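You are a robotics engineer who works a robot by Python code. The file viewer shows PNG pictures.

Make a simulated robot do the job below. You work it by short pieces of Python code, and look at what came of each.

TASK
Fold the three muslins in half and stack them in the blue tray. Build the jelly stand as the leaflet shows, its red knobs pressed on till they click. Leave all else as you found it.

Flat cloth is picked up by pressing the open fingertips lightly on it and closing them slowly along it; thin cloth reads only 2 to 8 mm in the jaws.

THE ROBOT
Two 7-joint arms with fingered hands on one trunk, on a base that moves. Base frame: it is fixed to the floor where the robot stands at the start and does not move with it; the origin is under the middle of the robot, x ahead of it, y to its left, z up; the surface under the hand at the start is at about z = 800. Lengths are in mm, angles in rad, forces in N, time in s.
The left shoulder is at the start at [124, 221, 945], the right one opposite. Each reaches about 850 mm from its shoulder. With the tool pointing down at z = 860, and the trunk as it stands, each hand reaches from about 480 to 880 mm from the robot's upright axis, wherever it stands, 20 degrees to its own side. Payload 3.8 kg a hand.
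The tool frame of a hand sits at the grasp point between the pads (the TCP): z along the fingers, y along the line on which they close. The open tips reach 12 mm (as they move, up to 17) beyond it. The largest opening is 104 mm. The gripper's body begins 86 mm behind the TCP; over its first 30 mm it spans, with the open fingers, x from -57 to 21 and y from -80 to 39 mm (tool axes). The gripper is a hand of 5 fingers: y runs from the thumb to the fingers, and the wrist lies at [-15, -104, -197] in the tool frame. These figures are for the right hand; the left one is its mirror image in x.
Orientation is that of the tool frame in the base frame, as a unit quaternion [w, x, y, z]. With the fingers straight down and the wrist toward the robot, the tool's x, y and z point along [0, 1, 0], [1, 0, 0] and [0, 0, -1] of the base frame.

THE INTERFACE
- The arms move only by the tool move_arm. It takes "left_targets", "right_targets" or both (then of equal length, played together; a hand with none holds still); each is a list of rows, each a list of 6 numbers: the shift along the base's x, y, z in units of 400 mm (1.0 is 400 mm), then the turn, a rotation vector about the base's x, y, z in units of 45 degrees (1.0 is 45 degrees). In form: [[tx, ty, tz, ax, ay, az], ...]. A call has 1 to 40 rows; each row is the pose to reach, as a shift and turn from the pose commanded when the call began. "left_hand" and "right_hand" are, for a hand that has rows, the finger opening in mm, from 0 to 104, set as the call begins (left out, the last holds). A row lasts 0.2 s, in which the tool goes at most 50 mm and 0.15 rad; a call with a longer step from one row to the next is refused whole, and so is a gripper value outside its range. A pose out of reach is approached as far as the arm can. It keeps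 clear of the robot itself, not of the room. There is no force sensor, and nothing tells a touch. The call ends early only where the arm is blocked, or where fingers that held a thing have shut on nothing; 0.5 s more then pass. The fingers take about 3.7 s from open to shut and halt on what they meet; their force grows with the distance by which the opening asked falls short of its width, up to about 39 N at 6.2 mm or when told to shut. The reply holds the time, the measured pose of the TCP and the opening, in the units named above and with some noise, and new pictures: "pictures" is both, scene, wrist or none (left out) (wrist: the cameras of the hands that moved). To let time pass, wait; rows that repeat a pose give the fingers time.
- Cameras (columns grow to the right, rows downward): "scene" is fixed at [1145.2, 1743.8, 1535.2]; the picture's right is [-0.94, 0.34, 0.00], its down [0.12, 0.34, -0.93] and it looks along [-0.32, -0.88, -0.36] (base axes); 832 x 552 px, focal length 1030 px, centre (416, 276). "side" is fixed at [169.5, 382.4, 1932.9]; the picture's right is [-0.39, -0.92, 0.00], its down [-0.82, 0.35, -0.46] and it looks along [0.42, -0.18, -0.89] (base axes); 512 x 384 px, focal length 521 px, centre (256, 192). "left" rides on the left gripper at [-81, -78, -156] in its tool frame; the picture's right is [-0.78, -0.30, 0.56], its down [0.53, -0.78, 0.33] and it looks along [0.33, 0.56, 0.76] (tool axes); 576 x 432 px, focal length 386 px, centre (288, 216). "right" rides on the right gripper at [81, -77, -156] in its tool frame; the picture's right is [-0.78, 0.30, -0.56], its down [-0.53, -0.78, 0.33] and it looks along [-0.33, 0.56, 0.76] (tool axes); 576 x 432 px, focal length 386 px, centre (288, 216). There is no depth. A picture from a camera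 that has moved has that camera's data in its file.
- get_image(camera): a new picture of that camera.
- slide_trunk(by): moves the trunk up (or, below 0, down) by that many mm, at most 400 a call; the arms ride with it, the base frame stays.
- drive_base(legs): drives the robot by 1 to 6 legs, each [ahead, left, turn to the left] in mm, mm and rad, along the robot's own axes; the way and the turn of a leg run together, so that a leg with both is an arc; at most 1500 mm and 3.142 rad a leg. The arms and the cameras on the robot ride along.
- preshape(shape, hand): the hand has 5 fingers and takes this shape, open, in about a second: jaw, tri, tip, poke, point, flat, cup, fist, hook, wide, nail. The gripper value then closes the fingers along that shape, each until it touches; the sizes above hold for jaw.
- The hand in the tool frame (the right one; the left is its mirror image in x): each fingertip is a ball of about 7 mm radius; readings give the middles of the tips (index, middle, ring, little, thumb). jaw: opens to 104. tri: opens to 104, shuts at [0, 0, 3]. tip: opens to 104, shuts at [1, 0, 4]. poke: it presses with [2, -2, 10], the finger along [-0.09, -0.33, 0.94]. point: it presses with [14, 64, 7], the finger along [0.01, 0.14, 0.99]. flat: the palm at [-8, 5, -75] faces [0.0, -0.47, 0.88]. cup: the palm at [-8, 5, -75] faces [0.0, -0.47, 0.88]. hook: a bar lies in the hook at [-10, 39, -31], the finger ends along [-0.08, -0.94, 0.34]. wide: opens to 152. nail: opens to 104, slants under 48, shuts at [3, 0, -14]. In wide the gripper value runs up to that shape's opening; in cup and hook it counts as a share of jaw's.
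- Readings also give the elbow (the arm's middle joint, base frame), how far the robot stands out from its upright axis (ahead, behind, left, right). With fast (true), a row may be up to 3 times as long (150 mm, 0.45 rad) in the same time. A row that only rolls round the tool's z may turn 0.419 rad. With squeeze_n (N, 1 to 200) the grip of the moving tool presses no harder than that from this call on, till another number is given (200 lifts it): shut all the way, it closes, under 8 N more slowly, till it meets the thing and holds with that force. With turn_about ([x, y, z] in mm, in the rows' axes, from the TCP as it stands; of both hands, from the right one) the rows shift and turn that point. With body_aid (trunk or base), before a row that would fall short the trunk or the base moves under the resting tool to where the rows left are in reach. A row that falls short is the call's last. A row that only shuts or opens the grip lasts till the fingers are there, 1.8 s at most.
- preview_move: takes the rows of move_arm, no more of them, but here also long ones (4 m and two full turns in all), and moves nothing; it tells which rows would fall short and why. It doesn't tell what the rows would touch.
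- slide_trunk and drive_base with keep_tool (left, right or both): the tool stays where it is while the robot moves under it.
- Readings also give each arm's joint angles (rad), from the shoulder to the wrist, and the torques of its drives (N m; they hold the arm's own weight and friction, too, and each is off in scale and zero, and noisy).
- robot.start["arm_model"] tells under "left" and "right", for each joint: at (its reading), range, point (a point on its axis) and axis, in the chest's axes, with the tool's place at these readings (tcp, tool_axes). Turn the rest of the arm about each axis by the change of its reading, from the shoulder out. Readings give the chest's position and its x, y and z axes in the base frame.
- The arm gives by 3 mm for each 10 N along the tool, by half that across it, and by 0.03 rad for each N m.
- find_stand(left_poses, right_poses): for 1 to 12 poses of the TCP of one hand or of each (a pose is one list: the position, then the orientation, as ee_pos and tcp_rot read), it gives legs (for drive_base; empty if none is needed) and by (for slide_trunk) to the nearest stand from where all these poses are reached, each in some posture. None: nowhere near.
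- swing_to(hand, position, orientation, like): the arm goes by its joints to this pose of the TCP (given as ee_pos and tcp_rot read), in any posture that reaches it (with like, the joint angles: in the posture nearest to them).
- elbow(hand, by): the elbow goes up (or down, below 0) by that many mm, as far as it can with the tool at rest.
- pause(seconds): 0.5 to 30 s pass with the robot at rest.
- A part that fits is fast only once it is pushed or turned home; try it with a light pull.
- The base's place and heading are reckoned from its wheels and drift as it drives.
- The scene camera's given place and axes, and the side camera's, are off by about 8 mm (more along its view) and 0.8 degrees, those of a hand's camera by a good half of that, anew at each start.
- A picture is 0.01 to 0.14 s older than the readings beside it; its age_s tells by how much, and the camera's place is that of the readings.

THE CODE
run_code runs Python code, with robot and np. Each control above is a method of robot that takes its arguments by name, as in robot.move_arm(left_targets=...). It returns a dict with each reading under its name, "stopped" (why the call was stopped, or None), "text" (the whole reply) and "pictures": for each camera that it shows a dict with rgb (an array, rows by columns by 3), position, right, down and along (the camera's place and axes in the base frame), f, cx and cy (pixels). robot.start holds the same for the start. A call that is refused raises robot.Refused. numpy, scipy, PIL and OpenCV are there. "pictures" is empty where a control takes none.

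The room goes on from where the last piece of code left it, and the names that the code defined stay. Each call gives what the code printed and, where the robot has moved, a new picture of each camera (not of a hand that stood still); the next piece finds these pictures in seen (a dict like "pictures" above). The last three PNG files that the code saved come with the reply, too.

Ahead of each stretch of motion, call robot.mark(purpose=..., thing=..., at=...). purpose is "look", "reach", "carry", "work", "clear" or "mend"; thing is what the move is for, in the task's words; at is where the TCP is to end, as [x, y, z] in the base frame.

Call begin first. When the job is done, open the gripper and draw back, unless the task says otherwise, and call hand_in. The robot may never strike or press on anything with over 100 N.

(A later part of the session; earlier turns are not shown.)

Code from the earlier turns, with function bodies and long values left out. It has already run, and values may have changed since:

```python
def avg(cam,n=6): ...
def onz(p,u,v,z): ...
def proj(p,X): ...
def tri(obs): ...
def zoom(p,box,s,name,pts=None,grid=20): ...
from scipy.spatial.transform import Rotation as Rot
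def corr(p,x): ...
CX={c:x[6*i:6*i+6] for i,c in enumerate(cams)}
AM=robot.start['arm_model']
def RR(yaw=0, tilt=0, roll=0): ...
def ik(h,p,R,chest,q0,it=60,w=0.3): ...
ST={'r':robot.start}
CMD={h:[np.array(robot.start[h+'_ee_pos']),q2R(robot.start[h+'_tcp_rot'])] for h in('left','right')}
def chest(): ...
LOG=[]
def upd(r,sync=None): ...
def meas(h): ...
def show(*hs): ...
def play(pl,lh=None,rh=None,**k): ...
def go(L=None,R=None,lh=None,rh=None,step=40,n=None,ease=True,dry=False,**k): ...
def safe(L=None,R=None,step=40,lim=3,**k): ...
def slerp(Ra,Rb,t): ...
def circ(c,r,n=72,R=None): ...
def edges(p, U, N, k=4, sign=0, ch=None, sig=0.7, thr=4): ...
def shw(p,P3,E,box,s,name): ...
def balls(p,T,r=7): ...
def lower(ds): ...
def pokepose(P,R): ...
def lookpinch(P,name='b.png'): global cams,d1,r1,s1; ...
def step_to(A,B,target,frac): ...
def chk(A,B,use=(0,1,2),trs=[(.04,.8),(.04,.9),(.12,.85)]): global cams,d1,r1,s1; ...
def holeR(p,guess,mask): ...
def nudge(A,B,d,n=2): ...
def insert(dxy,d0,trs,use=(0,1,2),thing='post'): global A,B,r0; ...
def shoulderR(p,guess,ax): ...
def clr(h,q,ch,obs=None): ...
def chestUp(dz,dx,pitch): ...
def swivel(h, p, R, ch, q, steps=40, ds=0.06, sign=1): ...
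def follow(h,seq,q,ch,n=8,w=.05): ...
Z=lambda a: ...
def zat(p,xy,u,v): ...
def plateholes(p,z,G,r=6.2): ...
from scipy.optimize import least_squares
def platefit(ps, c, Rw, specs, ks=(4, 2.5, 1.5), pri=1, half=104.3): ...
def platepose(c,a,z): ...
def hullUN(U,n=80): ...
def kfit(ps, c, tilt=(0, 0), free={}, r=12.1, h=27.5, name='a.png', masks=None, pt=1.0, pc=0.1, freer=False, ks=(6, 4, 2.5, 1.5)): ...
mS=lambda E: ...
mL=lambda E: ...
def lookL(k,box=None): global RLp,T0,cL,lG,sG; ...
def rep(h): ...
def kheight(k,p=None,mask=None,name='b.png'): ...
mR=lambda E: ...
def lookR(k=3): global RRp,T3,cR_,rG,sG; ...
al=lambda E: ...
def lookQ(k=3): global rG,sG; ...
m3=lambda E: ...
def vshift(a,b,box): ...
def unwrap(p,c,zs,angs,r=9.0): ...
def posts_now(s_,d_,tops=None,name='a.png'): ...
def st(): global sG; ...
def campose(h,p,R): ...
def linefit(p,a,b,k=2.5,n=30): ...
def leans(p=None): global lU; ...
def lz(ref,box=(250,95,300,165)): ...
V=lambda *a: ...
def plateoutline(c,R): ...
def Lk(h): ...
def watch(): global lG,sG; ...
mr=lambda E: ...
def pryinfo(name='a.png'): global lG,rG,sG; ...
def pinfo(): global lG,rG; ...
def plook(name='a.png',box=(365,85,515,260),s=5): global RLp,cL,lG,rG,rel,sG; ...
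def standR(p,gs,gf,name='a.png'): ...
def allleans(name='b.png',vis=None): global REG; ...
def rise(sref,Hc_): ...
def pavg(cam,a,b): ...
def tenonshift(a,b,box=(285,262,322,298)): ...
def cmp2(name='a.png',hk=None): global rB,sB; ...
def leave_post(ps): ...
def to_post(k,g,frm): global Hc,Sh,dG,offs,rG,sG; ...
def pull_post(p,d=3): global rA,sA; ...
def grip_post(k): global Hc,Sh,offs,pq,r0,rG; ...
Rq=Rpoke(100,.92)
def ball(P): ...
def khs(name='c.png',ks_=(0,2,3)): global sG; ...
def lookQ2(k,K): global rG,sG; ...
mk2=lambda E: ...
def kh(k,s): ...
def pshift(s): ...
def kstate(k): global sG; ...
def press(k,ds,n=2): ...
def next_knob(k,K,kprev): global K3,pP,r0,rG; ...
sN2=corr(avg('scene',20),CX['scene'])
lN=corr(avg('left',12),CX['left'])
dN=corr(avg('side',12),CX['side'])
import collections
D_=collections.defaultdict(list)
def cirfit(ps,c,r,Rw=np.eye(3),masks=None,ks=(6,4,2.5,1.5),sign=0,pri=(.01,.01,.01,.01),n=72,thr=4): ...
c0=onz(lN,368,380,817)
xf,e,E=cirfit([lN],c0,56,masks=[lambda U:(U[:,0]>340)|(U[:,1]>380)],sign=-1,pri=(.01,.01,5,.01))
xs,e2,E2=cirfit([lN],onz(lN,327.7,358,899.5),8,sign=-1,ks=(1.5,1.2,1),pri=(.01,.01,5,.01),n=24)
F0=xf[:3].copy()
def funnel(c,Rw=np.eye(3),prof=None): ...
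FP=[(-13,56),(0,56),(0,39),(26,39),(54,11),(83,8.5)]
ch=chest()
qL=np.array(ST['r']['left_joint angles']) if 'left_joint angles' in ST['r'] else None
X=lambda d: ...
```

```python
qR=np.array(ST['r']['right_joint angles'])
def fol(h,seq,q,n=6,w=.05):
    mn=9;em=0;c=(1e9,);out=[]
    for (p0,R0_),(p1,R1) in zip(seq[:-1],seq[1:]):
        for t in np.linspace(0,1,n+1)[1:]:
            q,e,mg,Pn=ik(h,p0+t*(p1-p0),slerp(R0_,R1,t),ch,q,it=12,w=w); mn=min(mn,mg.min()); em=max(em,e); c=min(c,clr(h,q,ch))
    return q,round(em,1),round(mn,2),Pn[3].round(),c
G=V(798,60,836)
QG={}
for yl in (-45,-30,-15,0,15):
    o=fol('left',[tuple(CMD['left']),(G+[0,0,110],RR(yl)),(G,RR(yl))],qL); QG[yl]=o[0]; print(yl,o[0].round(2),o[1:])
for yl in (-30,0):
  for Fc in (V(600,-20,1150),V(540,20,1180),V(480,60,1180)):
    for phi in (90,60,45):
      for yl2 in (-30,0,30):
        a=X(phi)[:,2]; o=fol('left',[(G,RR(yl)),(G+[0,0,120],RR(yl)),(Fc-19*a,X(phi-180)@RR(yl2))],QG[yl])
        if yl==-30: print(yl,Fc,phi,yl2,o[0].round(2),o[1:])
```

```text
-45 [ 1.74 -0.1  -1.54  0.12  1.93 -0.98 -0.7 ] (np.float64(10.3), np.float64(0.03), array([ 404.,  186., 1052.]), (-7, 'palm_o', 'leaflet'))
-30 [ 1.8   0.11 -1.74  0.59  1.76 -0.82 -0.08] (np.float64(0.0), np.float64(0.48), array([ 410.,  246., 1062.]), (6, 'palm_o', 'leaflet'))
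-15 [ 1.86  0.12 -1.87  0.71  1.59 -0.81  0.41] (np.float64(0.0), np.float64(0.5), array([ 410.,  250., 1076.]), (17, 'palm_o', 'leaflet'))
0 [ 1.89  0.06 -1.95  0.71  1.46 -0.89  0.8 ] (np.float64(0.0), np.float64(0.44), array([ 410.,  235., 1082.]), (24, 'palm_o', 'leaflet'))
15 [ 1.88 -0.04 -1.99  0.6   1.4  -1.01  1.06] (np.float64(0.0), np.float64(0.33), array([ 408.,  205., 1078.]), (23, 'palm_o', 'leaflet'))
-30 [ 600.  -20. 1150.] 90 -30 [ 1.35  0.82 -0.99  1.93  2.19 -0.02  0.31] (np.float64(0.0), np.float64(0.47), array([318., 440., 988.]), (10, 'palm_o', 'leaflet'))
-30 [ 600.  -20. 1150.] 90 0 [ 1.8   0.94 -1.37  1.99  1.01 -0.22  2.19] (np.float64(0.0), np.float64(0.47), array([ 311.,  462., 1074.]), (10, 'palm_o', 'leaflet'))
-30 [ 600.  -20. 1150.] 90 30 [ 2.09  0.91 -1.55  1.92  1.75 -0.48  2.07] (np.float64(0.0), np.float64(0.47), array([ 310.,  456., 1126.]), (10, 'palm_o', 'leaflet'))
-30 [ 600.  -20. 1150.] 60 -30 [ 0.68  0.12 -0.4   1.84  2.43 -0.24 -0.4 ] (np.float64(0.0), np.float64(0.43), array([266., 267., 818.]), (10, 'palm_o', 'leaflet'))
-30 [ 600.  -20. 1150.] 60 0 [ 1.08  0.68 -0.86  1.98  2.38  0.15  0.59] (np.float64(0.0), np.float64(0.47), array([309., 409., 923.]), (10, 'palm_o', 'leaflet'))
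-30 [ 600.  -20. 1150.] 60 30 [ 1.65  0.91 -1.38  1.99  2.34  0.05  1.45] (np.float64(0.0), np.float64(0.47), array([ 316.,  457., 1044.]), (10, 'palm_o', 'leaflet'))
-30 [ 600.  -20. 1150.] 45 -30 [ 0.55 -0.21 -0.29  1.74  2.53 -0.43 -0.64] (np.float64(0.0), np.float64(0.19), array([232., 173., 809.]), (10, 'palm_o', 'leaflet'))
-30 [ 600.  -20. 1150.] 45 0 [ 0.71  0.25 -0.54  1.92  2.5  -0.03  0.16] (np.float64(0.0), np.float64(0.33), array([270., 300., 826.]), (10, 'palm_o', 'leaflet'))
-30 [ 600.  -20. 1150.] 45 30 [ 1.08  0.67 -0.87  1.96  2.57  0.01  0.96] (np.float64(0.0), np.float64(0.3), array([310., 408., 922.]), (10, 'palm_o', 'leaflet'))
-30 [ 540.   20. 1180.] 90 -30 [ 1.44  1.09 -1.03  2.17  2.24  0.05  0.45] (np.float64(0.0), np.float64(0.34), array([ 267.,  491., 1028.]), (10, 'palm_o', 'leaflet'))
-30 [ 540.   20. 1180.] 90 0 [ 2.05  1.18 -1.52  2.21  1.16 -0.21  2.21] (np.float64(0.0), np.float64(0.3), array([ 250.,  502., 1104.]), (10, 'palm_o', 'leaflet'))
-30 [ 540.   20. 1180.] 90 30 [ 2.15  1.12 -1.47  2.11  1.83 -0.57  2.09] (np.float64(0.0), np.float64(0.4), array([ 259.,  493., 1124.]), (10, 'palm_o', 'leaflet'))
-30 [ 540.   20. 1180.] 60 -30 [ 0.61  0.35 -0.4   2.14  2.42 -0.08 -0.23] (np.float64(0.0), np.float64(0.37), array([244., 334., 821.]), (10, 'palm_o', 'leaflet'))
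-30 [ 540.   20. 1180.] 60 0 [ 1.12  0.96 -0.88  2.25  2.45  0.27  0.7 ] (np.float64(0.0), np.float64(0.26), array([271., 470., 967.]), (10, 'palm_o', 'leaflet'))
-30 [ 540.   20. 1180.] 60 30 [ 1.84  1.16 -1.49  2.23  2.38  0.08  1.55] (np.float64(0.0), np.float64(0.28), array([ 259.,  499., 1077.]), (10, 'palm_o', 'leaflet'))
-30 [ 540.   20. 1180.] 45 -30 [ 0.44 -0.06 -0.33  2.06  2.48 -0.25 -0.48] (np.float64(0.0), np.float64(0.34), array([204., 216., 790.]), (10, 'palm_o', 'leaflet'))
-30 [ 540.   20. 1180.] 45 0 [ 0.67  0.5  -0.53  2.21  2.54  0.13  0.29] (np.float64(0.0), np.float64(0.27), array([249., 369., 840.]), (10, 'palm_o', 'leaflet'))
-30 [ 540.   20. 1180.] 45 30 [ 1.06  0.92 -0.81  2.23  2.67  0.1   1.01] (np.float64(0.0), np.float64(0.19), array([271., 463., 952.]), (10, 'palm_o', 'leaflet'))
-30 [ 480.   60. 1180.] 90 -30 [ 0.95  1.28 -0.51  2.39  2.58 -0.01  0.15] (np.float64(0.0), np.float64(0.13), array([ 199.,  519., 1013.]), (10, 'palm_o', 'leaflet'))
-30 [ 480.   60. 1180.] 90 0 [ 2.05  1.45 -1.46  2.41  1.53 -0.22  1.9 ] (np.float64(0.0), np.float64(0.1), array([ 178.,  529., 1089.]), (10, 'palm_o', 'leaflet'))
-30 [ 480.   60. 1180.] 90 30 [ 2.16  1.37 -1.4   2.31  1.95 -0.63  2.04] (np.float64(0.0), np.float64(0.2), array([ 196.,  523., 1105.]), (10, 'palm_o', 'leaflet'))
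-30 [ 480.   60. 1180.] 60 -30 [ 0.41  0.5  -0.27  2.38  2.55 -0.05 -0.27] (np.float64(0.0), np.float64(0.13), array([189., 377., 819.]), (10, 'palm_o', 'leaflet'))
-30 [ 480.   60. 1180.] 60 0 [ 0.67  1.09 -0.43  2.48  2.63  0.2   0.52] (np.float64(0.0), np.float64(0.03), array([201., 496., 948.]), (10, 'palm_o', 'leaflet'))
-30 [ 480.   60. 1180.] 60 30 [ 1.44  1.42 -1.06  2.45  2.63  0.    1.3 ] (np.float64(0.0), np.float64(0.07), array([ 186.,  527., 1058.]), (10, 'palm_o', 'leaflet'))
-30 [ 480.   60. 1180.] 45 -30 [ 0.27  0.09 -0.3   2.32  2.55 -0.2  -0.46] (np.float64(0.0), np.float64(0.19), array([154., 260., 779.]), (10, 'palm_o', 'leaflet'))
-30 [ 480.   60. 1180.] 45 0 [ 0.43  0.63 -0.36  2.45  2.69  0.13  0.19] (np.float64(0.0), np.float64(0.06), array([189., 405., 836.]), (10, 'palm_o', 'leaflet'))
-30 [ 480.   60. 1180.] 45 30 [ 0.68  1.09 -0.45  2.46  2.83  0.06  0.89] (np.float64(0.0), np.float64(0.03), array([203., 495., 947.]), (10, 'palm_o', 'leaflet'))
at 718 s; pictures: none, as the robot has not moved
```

```python
HC=V(419.5,-141.3,1019)
for Fc in (V(600,-20,1190),V(560,0,1200)):
  for phi in (75,60,45):
    for yr in (30,60,90):
        a=X(phi)[:,2]; Rr=X(phi)@RR(yr)
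        o=fol('right',[tuple(CMD['right']),(Fc+90*a,Rr),(Fc+9*a,Rr)],qR)
        o2=fol('right',[(Fc+9*a,Rr),(HC+[0,0,125],RR(85)),(HC+[0,0,12],RR(85))],o[0])
        print(Fc,phi,yr,o[0].round(2),o[1:],'|',o2[0].round(2),o2[1:])
for Fc in (V(600,-20,1190),V(560,0,1200)):
  for phi in (75,60,45):
    for yl2 in (0,15,30,45):
        a=X(phi)[:,2]; o=fol('left',[(G,RR(0)),(G+[0,0,120],RR(0)),(Fc-19*a,X(phi-180)@RR(yl2))],QG[0]); print(Fc,phi,yl2,o[0].round(2),o[1:])
```

```text
0.9  -0.96  1.64  2.48 -0.7  -0.37] (np.float64(0.0), np.float64(0.12), array([ 321., -412., 1055.]), (63, 'upper', 'plate')) | [ 1.78  1.26 -1.02  2.15  2.18 -1.44 -0.48] (np.float64(0.0), np.float64(0.34), array([ 233., -470., 1082.]), (74, 'upper', 'plate'))
[ 600.  -20. 1190.] 60 90 [ 1.53  0.65 -0.71  1.38  2.53 -1.09 -0.95] (np.float64(0.0), np.float64(0.06), array([ 360., -360., 1025.]), (18, 'upper', 'plate')) | [ 1.69  1.24 -0.92  2.15  2.16 -1.46 -0.46] (np.float64(0.0), np.float64(0.3), array([ 237., -468., 1073.]), (40, 'upper', 'plate'))
[ 600.  -20. 1190.] 45 30 [ 2.19  0.93 -1.42  1.69  2.05 -0.79  0.55] (np.float64(0.0), np.float64(0.26), array([ 301., -416., 1148.]), (97, 'upper', 'plate')) | [ 1.96  1.29 -1.22  2.15  2.22 -1.39 -0.51] (np.float64(0.0), np.float64(0.36), array([ 225., -472., 1096.]), (92, 'palm_o', 'plate'))
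[ 600.  -20. 1190.] 45 60 [ 1.91  0.86 -1.14  1.55  2.34 -0.88 -0.24] (np.float64(0.0), np.float64(0.24), array([ 328., -402., 1104.]), (70, 'upper', 'plate')) | [ 1.87  1.28 -1.13  2.15  2.2  -1.41 -0.5 ] (np.float64(0.0), np.float64(0.36), array([ 228., -471., 1090.]), (79, 'upper', 'plate'))
[ 600.  -20. 1190.] 45 90 [ 1.77  0.65 -0.9   1.27  2.44 -1.22 -0.84] (np.float64(0.0), np.float64(0.2), array([ 367., -356., 1080.]), (33, 'upper', 'plate')) | [ 1.77  1.26 -1.02  2.15  2.18 -1.44 -0.48] (np.float64(0.0), np.float64(0.33), array([ 233., -470., 1081.]), (49, 'upper', 'plate'))
[ 560.    0. 1200.] 75 30 [ 1.98  1.14 -1.4   2.03  2.26 -0.2   0.54] (np.float64(0.0), np.float64(0.03), array([ 266., -452., 1101.]), (97, 'j6', 'knobs')) | [ 1.79  1.26 -1.03  2.15  2.18 -1.43 -0.48] (np.float64(0.0), np.float64(0.34), array([ 232., -470., 1083.]), (92, 'palm_o', 'plate'))
[ 560.    0. 1200.] 75 60 [ 1.28  0.86 -0.65  1.89  2.44 -0.48 -0.36] (np.float64(8.2), np.float64(0.02), array([ 308., -408.,  987.]), (57, 'upper', 'plate')) | [ 1.61  1.22 -0.83  2.15  2.13 -1.49 -0.44] (np.float64(0.0), np.float64(0.27), array([ 242., -466., 1065.]), (70, 'upper', 'plate'))
[ 560.    0. 1200.] 75 90 [ 1.21  0.56 -0.43  1.65  2.48 -0.9  -0.94] (np.float64(5.6), np.float64(0.02), array([ 344., -343.,  948.]), (13, 'upper', 'plate')) | [ 1.55  1.2  -0.76  2.15  2.12 -1.51 -0.43] (np.float64(0.0), np.float64(0.24), array([ 246., -464., 1059.]), (34, 'upper', 'plate'))
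[ 560.    0. 1200.] 60 30 [ 2.15  1.07 -1.44  1.94  2.06 -0.48  0.7 ] (np.float64(0.0), np.float64(0.19), array([ 274., -442., 1129.]), (106, 'upper', 'plate')) | [ 1.93  1.28 -1.18  2.15  2.21 -1.4  -0.51] (np.float64(0.0), np.float64(0.36), array([ 226., -472., 1094.]), (92, 'palm_o', 'plate'))
[ 560.    0. 1200.] 60 60 [ 1.71  0.97 -1.01  1.81  2.46 -0.58 -0.27] (np.float64(0.0), np.float64(0.11), array([ 306., -426., 1067.]), (76, 'upper', 'plate')) | [ 1.81  1.27 -1.05  2.15  2.19 -1.43 -0.48] (np.float64(0.0), np.float64(0.34), array([ 231., -470., 1084.]), (84, 'upper', 'plate'))
[ 560.    0. 1200.] 60 90 [ 1.52  0.72 -0.72  1.58  2.54 -0.96 -0.87] (np.float64(0.0), np.float64(0.04), array([ 348., -377., 1024.]), (31, 'upper', 'plate')) | [ 1.7   1.25 -0.94  2.15  2.16 -1.46 -0.46] (np.float64(0.0), np.float64(0.31), array([ 236., -468., 1075.]), (51, 'upper', 'plate'))
[ 560.    0. 1200.] 45 30 [ 2.25  0.96 -1.42  1.83  1.98 -0.78  0.71] (np.float64(0.0), np.float64(0.25), array([ 290., -422., 1156.]), (104, 'upper', 'plate')) | [ 1.96  1.29 -1.22  2.15  2.22 -1.39 -0.51] (np.float64(0.0), np.float64(0.36), array([ 225., -472., 1096.]), (92, 'palm_o', 'plate'))
[ 560.    0. 1200.] 45 60 [ 1.97  0.91 -1.17  1.71  2.31 -0.8  -0.12] (np.float64(0.0), np.float64(0.23), array([ 315., -413., 1113.]), (81, 'upper', 'plate')) | [ 1.89  1.28 -1.14  2.15  2.21 -1.41 -0.5 ] (np.float64(0.0), np.float64(0.36), array([ 228., -471., 1091.]), (87, 'upper', 'plate'))
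[ 560.    0. 1200.] 45 90 [ 1.78  0.72 -0.91  1.47  2.45 -1.11 -0.74] (np.float64(0.0), np.float64(0.19), array([ 355., -373., 1081.]), (43, 'upper', 'plate')) | [ 1.79  1.26 -1.03  2.15  2.18 -1.43 -0.48] (np.float64(0.0), np.float64(0.34), array([ 232., -470., 1083.]), (58, 'upper', 'plate'))
[ 600.  -20. 1190.] 75 0 [ 1.36  0.79 -0.92  2.    0.76 -0.26  2.33] (np.float64(0.0), np.float64(0.45), array([324., 435., 991.]), (24, 'palm_o', 'leaflet'))
[ 600.  -20. 1190.] 75 15 [ 1.75  0.91 -1.29  1.99  1.04 -0.22  2.52] (np.float64(0.0), np.float64(0.45), array([ 317.,  457., 1068.]), (24, 'palm_o', 'leaflet'))
[ 600.  -20. 1190.] 75 30 [ 1.95  0.93 -1.44  1.94  1.71 -0.28  2.18] (np.float64(0.0), np.float64(0.45), array([ 312.,  459., 1102.]), (24, 'palm_o', 'leaflet'))
[ 600.  -20. 1190.] 75 45 [ 1.9   0.89 -1.32  1.86  1.98 -0.51  2.12] (np.float64(0.0), np.float64(0.45), array([ 321.,  452., 1096.]), (24, 'palm_o', 'leaflet'))
[ 600.  -20. 1190.] 60 0 [ 1.96  0.85 -1.75  1.99  2.12  0.57  1.38] (np.float64(0.0), np.float64(0.45), array([ 330.,  443., 1098.]), (24, 'palm_o', 'leaflet'))
[ 600.  -20. 1190.] 60 15 [ 1.98  0.89 -1.7   2.    2.18  0.35  1.56] (np.float64(0.0), np.float64(0.45), array([ 320.,  452., 1102.]), (24, 'palm_o', 'leaflet'))
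[ 600.  -20. 1190.] 60 30 [ 1.96  0.92 -1.61  1.97  2.04  0.11  1.93] (np.float64(0.0), np.float64(0.45), array([ 315.,  457., 1100.]), (24, 'palm_o', 'leaflet'))
[ 600.  -20. 1190.] 60 45 [ 1.72  0.89 -1.27  1.91  2.14 -0.24  1.96] (np.float64(0.0), np.float64(0.45), array([ 321.,  453., 1060.]), (24, 'palm_o', 'leaflet'))
[ 600.  -20. 1190.] 45 0 [ 1.38  0.69 -1.22  1.94  1.94  0.57  1.3 ] (np.float64(0.0), np.float64(0.45), array([341., 409., 978.]), (24, 'palm_o', 'leaflet'))
[ 600.  -20. 1190.] 45 15 [ 1.24  0.69 -1.01  1.97  2.15  0.27  1.26] (np.float64(0.0), np.float64(0.45), array([328., 410., 954.]), (24, 'palm_o', 'leaflet'))
[ 600.  -20. 1190.] 45 30 [ 1.31  0.75 -1.02  1.97  2.31  0.1   1.39] (np.float64(0.0), np.float64(0.45), array([327., 424., 974.]), (24, 'palm_o', 'leaflet'))
[ 600.  -20. 1190.] 45 45 [ 1.36  0.77 -1.01  1.92  2.4  -0.1   1.56] (np.float64(0.0), np.float64(0.45), array([327., 430., 985.]), (22, 'palm_o', 'leaflet'))
[ 560.    0. 1200.] 75 0 [ 1.36  0.94 -0.9   2.16  0.67 -0.28  2.52] (np.float64(0.0), np.float64(0.35), array([ 297.,  465., 1004.]), (24, 'palm_o', 'leaflet'))
[ 560.    0. 1200.] 75 15 [ 1.8   1.05 -1.29  2.14  1.   -0.23  2.63] (np.float64(0.0), np.float64(0.37), array([ 285.,  483., 1077.]), (24, 'palm_o', 'leaflet'))
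[ 560.    0. 1200.] 75 30 [ 2.    1.06 -1.43  2.09  1.67 -0.3   2.27] (np.float64(0.0), np.float64(0.42), array([ 281.,  483., 1105.]), (24, 'palm_o', 'leaflet'))
[ 560.    0. 1200.] 75 45 [ 1.94  1.02 -1.32  2.01  1.99 -0.51  2.19] (np.float64(0.0), np.float64(0.45), array([ 290.,  477., 1101.]), (24, 'palm_o', 'leaflet'))
[ 560.    0. 1200.] 60 0 [ 2.    0.98 -1.75  2.16  2.2   0.57  1.3 ] (np.float64(0.0), np.float64(0.35), array([ 300.,  469., 1101.]), (24, 'palm_o', 'leaflet'))
[ 560.    0. 1200.] 60 15 [ 2.16  1.01 -1.84  2.17  2.25  0.4   1.56] (np.float64(0.0), np.float64(0.34), array([ 287.,  476., 1124.]), (24, 'palm_o', 'leaflet'))
[ 560.    0. 1200.] 60 30 [ 2.18  1.04 -1.8   2.14  2.09  0.17  1.97] (np.float64(0.0), np.float64(0.38), array([ 279.,  481., 1127.]), (24, 'palm_o', 'leaflet'))
[ 560.    0. 1200.] 60 45 [ 1.78  1.04 -1.31  2.07  2.13 -0.2   2.04] (np.float64(0.0), np.float64(0.44), array([ 289.,  480., 1073.]), (24, 'palm_o', 'leaflet'))
[ 560.    0. 1200.] 45 0 [ 1.61  0.86 -1.46  2.12  2.07  0.74  1.32] (np.float64(0.0), np.float64(0.39), array([ 326.,  445., 1031.]), (24, 'palm_o', 'leaflet'))
[ 560.    0. 1200.] 45 15 [ 1.42  0.89 -1.2   2.15  2.19  0.43  1.37] (np.float64(0.0), np.float64(0.36), array([ 310.,  453., 1002.]), (24, 'palm_o', 'leaflet'))
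[ 560.    0. 1200.] 45 30 [ 1.37  0.91 -1.09  2.14  2.34  0.19  1.46] (np.float64(0.0), np.float64(0.37), array([302., 459., 999.]), (24, 'palm_o', 'leaflet'))
[ 560.    0. 1200.] 45 45 [ 1.38  0.93 -1.03  2.1   2.45 -0.04  1.6 ] (np.float64(0.0), np.float64(0.42), array([ 300.,  461., 1002.]), (24, 'palm_o', 'leaflet'))
at 718 s; pictures: none, as the robot has not moved
```

```python
Fc=V(560,0,1200); PHI=50; aF=X(PHI)[:,2]; RrH=X(PHI)@RR(45); RlH=X(PHI-180)@RR(30)
Lw=[(V(760,38,1040),RR(-10,4)),(V(797,60,950),RR(0))]
Rw=[(V(520,-190,1190),slerp(Rq,RrH,.4)),(Fc+140*aF,RrH)]
ok=safe(Lw,Rw,step=35)
if ok:
    robot.mark(purpose='reach',thing='funnel',at=[797,60,950])
    upd(robot.preshape(shape='jaw',hand='left'))
    r=go(Lw,Rw,lh=98,step=35); show('left'); show('right')
```

```text
clear {('left', 'leaflet'): (25, 'palm_o', 10)} ikerr {'left': np.float64(0.0), 'right': np.float64(0.0)} {'left': array([ 2.04,  0.06, -1.84,  0.68,  1.52, -1.07,  0.68]), 'right': array([ 2.08,  1.02, -1.07,  1.55,  2.31, -1.02,  0.16])}
left [796.1  59.5 950.6] ypr [-0.2  0.4  0.1] gap 97.6 dev [-0.9 -0.5  0.6] q [2.107, 0.049, -2.021, 0.705, 1.693, -1.0, 0.695] tq [17.03, 0.79, 6.88, -3.58, -0.51, 0.41, 0.04] elbow [400.0, 232.0, 1145.1]
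base [39.7, 20.1, 0.001] chest [79.1, 21.5, 1079.1] t 722.0
right [ 559.9 -107.2 1291.2] ypr [32.8 32.9 40.2] gap 0.0 dev [-0.1  0.   1.2] q [2.25, 1.051, -1.306, 1.546, 2.447, -0.962, 0.089] tq [10.76, -2.42, 6.93, -1.41, 0.36, 0.96, -0.22] elbow [269.9, -437.9, 1149.9]
base [39.7, 20.1, 0.001] chest [79.1, 21.5, 1079.1] t 722.0
at 722 s; pictures: scene, right, left, side
```

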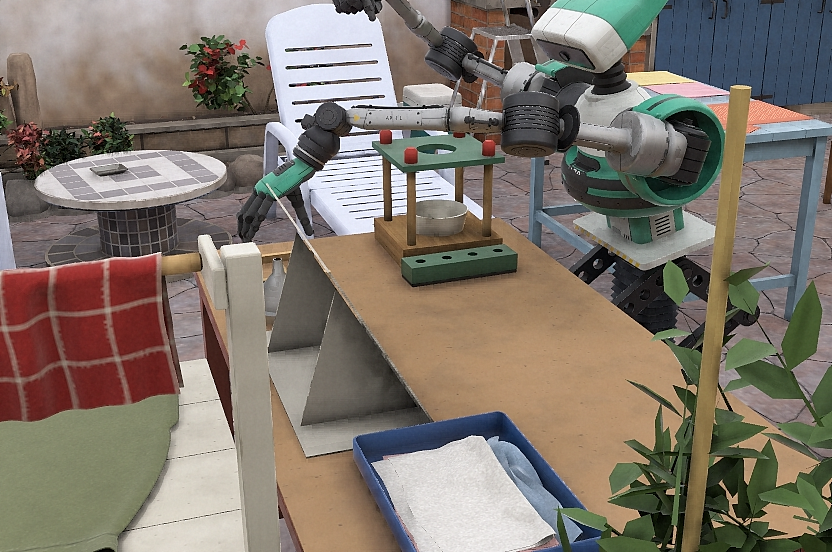

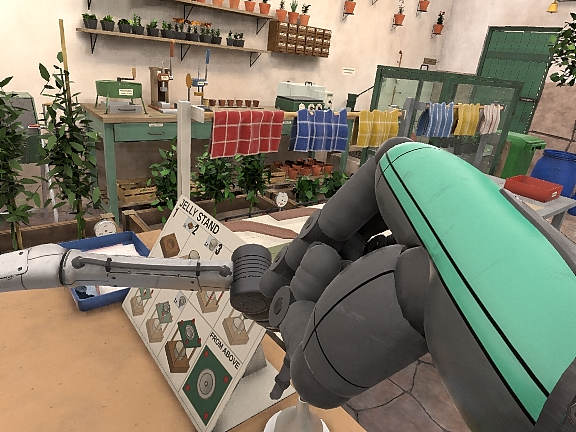

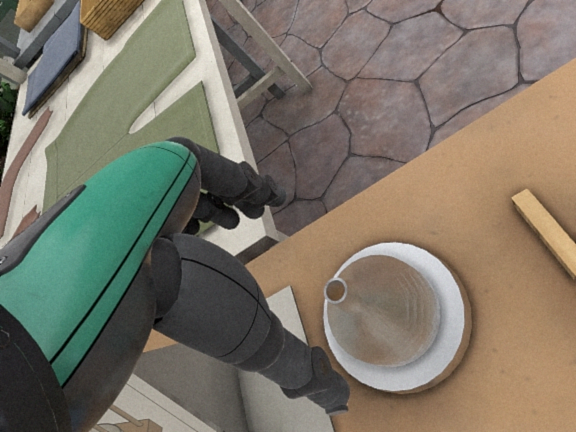

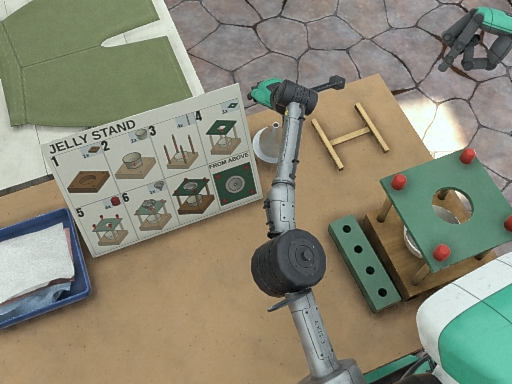

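```python
lM=corr(avg('left',12),CX['left']); print(lM['position'])
for z in (812,815,818,821):
    x1,e,E=cirfit([lM],V(799,60,z),56,masks=[lambda U:(U[:,0]>360)|(U[:,1]>345)],sign=-1,pri=(.01,.01,5,.01),ks=(9,6,3,1.5))
    x0,e0,_=cirfit([lN],V(797,60,z),56,masks=[lambda U:(U[:,0]>340)|(U[:,1]>380)],sign=-1,pri=(.01,.01,5,.01)); print(z,x1.round(1),e,x0.round(1),e0)
xj,e,E=cirfit([lM,lN],V(798,60,816),56,masks=[lambda U:(U[:,0]>360)|(U[:,1]>345),lambda U:(U[:,0]>340)|(U[:,1]>380)],sign=-1,ks=(9,6,3,1.5)); print('joint',xj.round(1),e)
print('tip',tri([(lM,335.8,290.5),(lN,*proj(lN,xs[:3]))]) if False else [onz(lM,335.8,290.5,z).round(1) for z in (896,900,904)])
FP=[(-14,56),(0,56),(0,39),(26,39),(54,11),(84,8.5)]
shw(lM,funnel(xj[:3]),E[0],(300,230,490,410),5.5,'a.png')
p0,R=meas('left'); T=np.array(ST['r']['left_fingertips'])@R.T+p0; print(T.round(1))
sG=corr(avg('scene',10),CX['scene']); shw(sG,balls(sG,T)+funnel(xj[:3]),None,(220,150,350,330),5.5,'b.png')
```

```text
[ 710.00488756  -24.37625635 1111.92165985]
812 [799.   57.9 812.   57. ] 0.11 [799.   60.5 812.   56.7] 0.1
815 [798.1  57.1 815.   56.4] 0.11 [797.4  60.  815.   56.3] 0.1
818 [797.3  56.2 818.   55.8] 0.11 [795.7  59.5 818.   56. ] 0.1
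821 [796.4  55.4 821.   55.3] 0.11 [794.   59.  821.   55.6] 0.1
joint [802.2  60.8 801.5  59. ] 0.18
tip [array([800. ,  58.3, 896. ]), array([798.3,  56.8, 900. ]), array([796.6,  55.2, 904. ])]
[[850.4  54.1 946.8]
 [851.9  70.9 946.6]
 [852.9  86.9 951. ]
 [851.  102.3 968.7]
 [739.1  60.2 948.5]]
at 722 s; pictures: a.png, b.png
```

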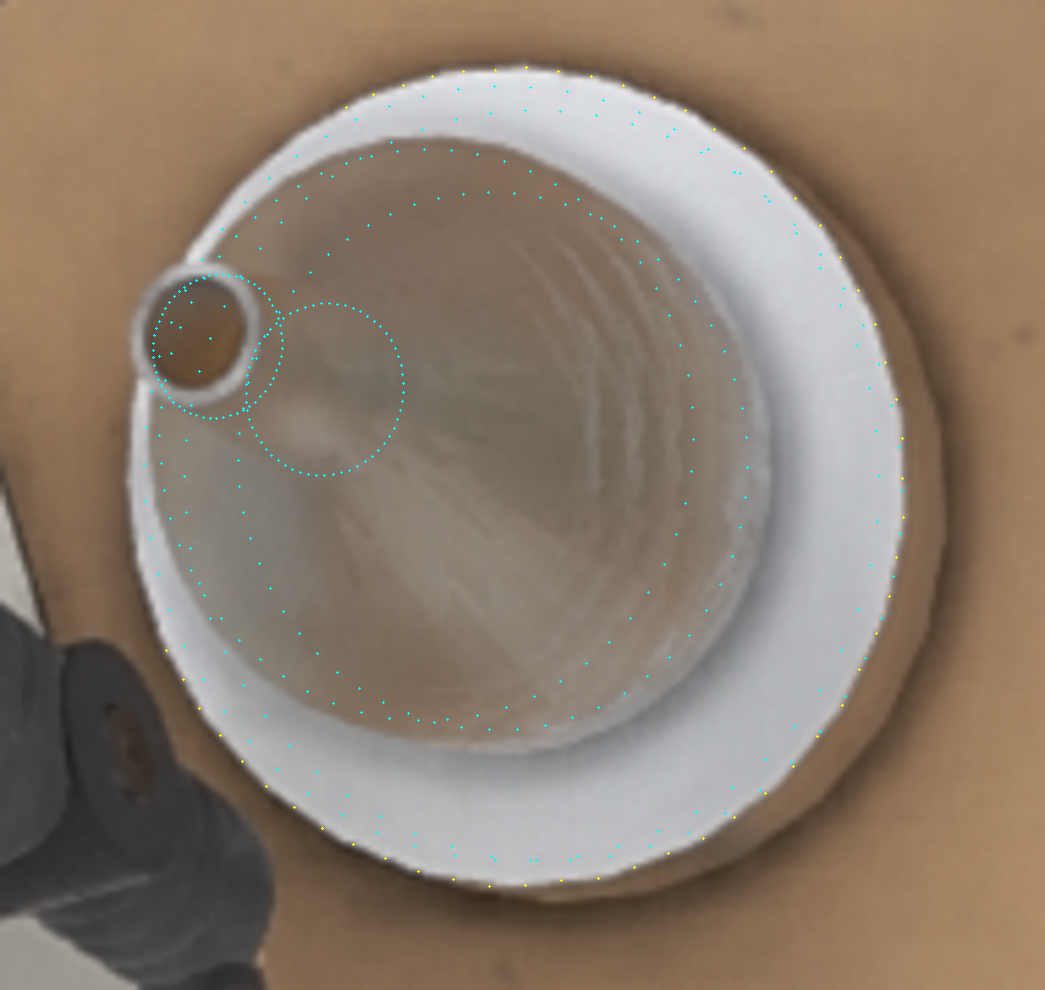

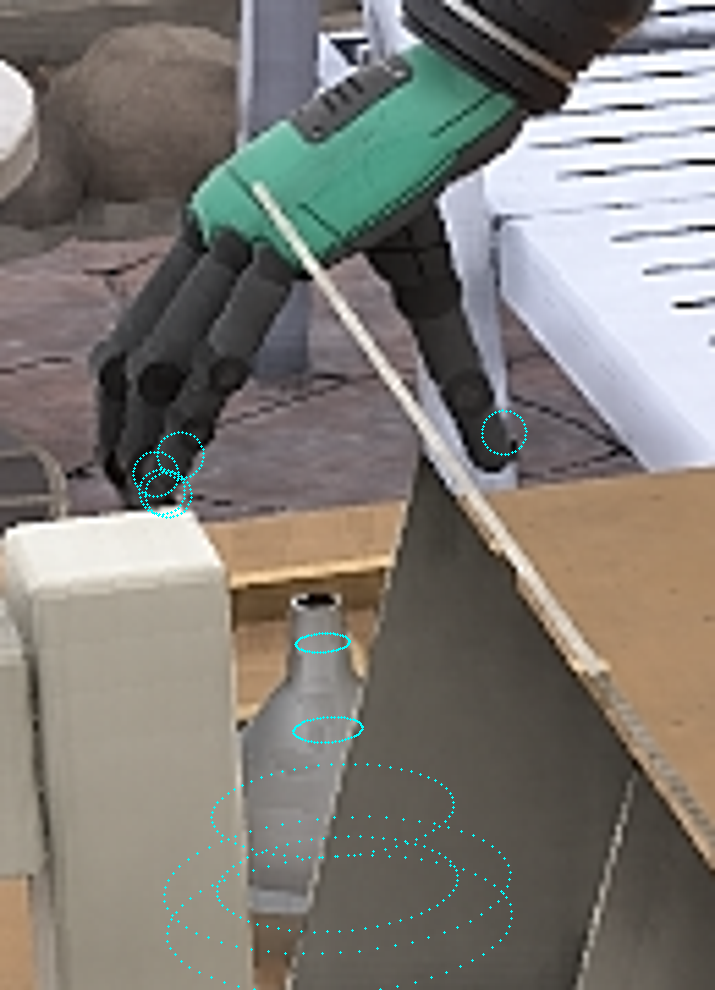

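```python
G=V(798.2,55.6,837)
Lw=[(G+[0,0,50],RR(0)),(G,RR(0))]
if safe(Lw,None,step=25):
    robot.mark(purpose='reach',thing='funnel',at=list(G))
    r0=ST['r']; r=go(Lw,None,step=25); rep('left')
    lM2=corr(avg('left',10),CX['left']); p0,R=meas('left'); T=np.array(ST['r']['left_fingertips'])@R.T+p0; print(T.round(1))
    shw(lM2,funnel(V(797.6,56.5,817))+balls(lM2,T[[0,1,4]]),None,(160,130,480,420),3.3,'a.png')
```

```text
clear {('left', 'leaflet'): (26, 'palm_o', 0)} ikerr {'left': np.float64(0.0)} {'left': array([ 1.88,  0.05, -1.95,  0.7 ,  1.46, -0.89,  0.79])}
None left [797.4  55.5 837.2] dev [-0.8 -0.1  0.2] gap 97.6 F [ 1.   0.1 -0.5] [[-5.3, 54.3, 4.2], [11.6, 55.7, 4.4], [0.5, -57.0, 1.7]]
[[851.7  50.  833.5]
 [853.2  66.9 833.3]
 [854.2  82.9 837.7]
 [852.2  98.4 855.4]
 [740.4  56.2 834.9]]
at 724 s; pictures: scene, left, side, a.png
```

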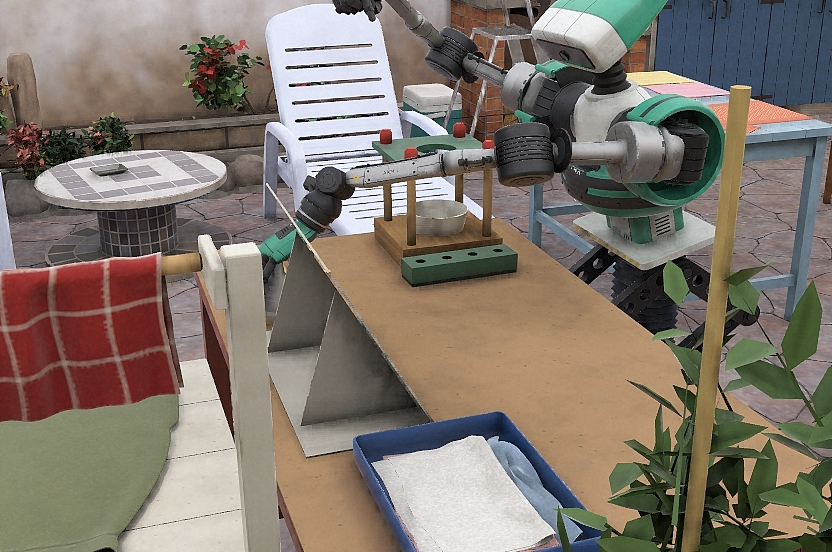

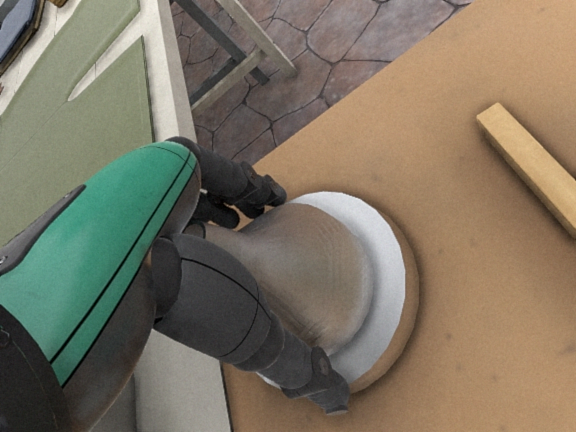

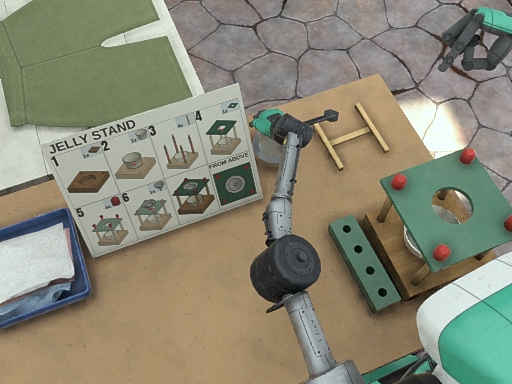

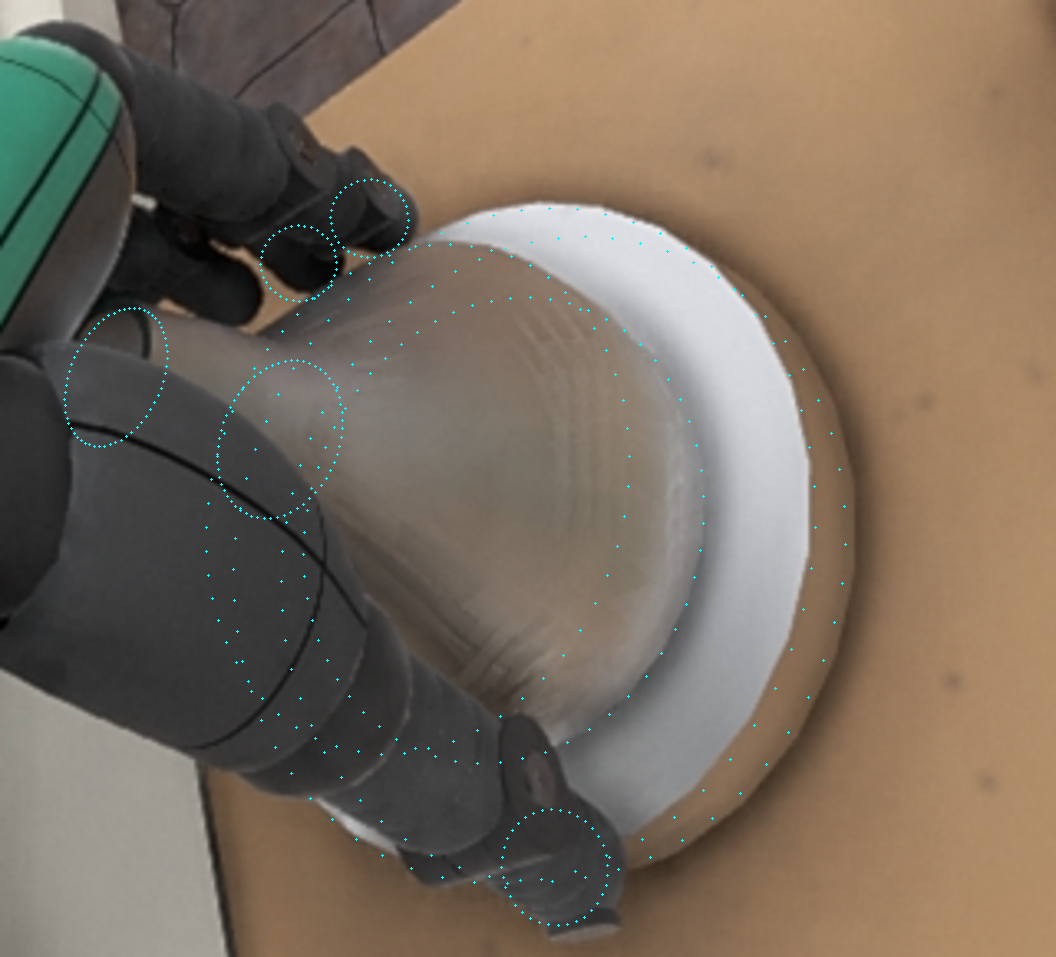

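```python
mk=lambda U:(U[:,0]>300)&((U[:,0]>352)|(U[:,1]<300))
for rr in (56,):
    x1,e,E=cirfit([lM2],V(797,56.5,819),rr,masks=[mk],sign=-1,pri=(.01,.01,.01,5),ks=(4,3,1.5)); print('flange',x1.round(1),e)
for hh in (14,16,18,20):
    x2,e,E2=cirfit([lM2],x1[:3]-[0,0,hh],56,masks=[lambda U:(U[:,0]>385)&(U[:,1]>225)&(U[:,1]<375)],sign=-1,pri=(5,5,.01,5),ks=(3,2,1.5),thr=2); print('rim',(x2[:3]-x1[:3]).round(1),e)
robot.mark(purpose='reach',thing='funnel',at=list(G))
r=play({'left':[(G+[0.6,0,-1],RR(0))]},lh=69,squeeze_n=12); rep('left'); print(r['left_fingertips'])
lM3=corr(avg('left',10),CX['left']); p0,R=meas('left'); T=np.array(ST['r']['left_fingertips'])@R.T+p0
x3,e,E=cirfit([lM3],x1[:3],56,masks=[mk],sign=-1,pri=(.01,.01,.01,5),ks=(4,3,1.5)); print('flange',x3.round(1),e, 'in tool',(R.T@(x3[:3]-p0)).round(1))
shw(lM3,funnel(x3[:3])+balls(lM3,T[[0,1,4]]),None,(160,130,480,420),3.3,'a.png')
```

```text
flange [799.1  56.7 816.7  56. ] 0.13
rim [ -0.    0.1 -15.2] 0.24
rim [ -0.    0.1 -15.2] 0.24
rim [ -0.    0.  -15.9] 0.17
rim [ -0.   -0.  -21.6] 0.25
None left [798.3  55.6 836.2] dev [-0.5  0.   0.2] gap 85.5 F [ 1.2  0.6 -0.2] [[-6.3, 42.9, 4.8], [10.7, 43.0, 3.9], [-1.0, -45.5, 5.5]]
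[[-6.3, 42.9, 4.8], [10.7, 43.0, 3.9], [27.0, 42.6, 0.8], [40.8, 40.4, -12.3], [-1.0, -45.5, 5.5]]
flange [797.8  56.3 817.   56. ] 0.14 in tool [ 0.7 -0.7 19.2]
at 725 s; pictures: scene, left, side, a.png
```

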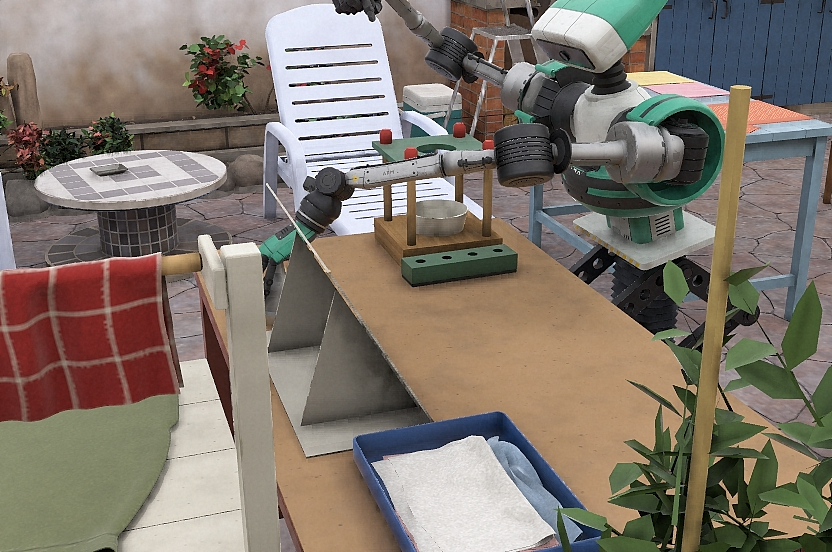

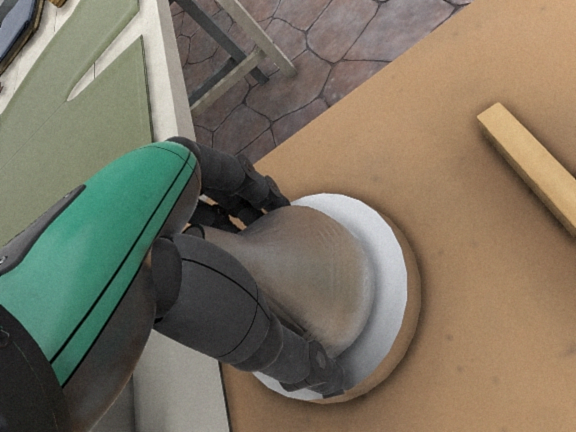

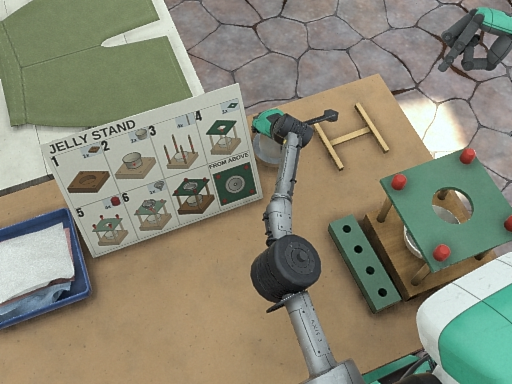

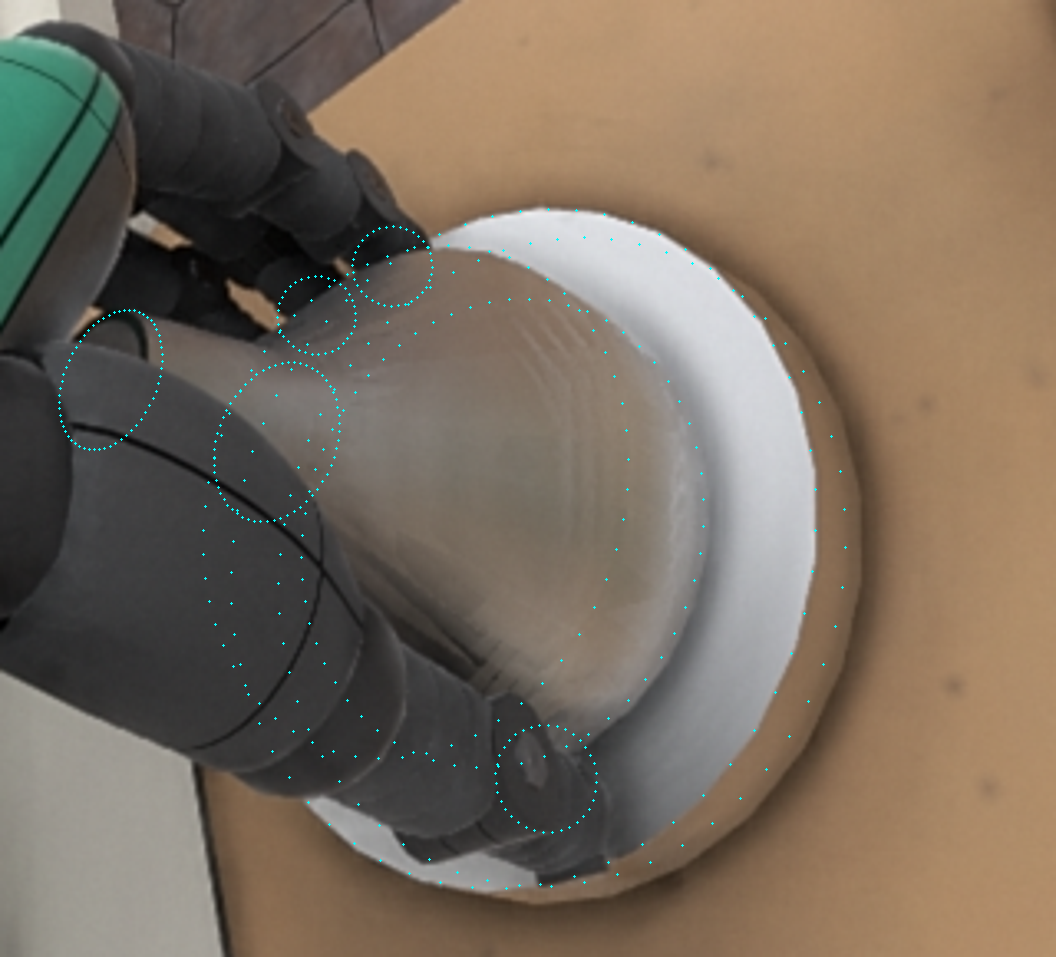

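```python
def fpose(p,c,Rw,mask,ks=(5,3,2,1.5),r=56,pri=(.01,.01,.01,.5,.5),sign=-1,thr=4,n=96):
    x=np.zeros(5)
    def pose(x): return c+x[:3],Rot.from_rotvec(Rw@np.r_[x[3:],0]).as_matrix()@Rw
    def UN(x):
        c_,R_=pose(x); U=proj(p,circ(c_,r,n,R_)); T=np.roll(U,-1,0)-np.roll(U,1,0); N=np.c_[T[:,1],-T[:,0]]; N/=np.linalg.norm(N,axis=1)[:,None]
        return U,(N if ((U-U.mean(0))*N).sum()>0 else -N)
    for k in ks:
        U,N=UN(x); E,ok=edges(p,U,N,k,sign,thr=thr); ok&=mask(U)
        def f(y): U,N=UN(y); return np.r_[((E-U)*N).sum(1)[ok],y*np.array(pri)]
        s=least_squares(f,x,loss='cauchy',f_scale=.4,x_scale=[1,1,1,.02,.02]); x=s.x
    return (*pose(x),round(float(np.median(np.abs(s.fun))),2),E[ok])
def lfun(name='a.png'):
    global lM4,FL
    lM4=corr(avg('left',8),CX['left']); p0,R=meas('left')
    c_,R_,e,E=fpose(lM4,p0+R@FL[0],R@FL[1],lambda U:(U[:,0]>296)&((U[:,0]>356)|(U[:,1]<300)))
    FL=(R.T@(c_-p0),R.T@R_); print('funnel in left tool',FL[0].round(1),'spout axis',FL[1][:,2].round(3),e,'gap',ST['r']['left_finger_gap'])
    shw(lM4,funnel(c_,R_),E,(160,130,480,420),3.3,name)
FL=(V(.7,-.7,19.2),RR(0).T); lfun(None)
robot.mark(purpose='carry',thing='funnel',at=list(Fc))
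p1=CMD['left'][0].copy(); r=play({'left':[(p1+[0,0,z],RR(0)) for z in (3,9,17,25)]}); rep('left'); lfun()
```

```text
funnel in left tool [ 0.4 -1.7 16.8] spout axis [-0.006  0.027 -1.   ] 0.15 gap 85.5
None left [798.3  55.8 861.8] dev [-0.5  0.2  0.8] gap 75.6 F [ 1.7  0.5 -1.4] [[-5.8, 40.8, 4.0], [11.3, 42.1, 4.4], [1.4, -44.9, 4.1]]
funnel in left tool [ 0.1 -0.9 19.3] spout axis [ 0.037  0.022 -0.999] 0.15 gap 75.6
at 726 s; pictures: scene, left, side, a.png
```

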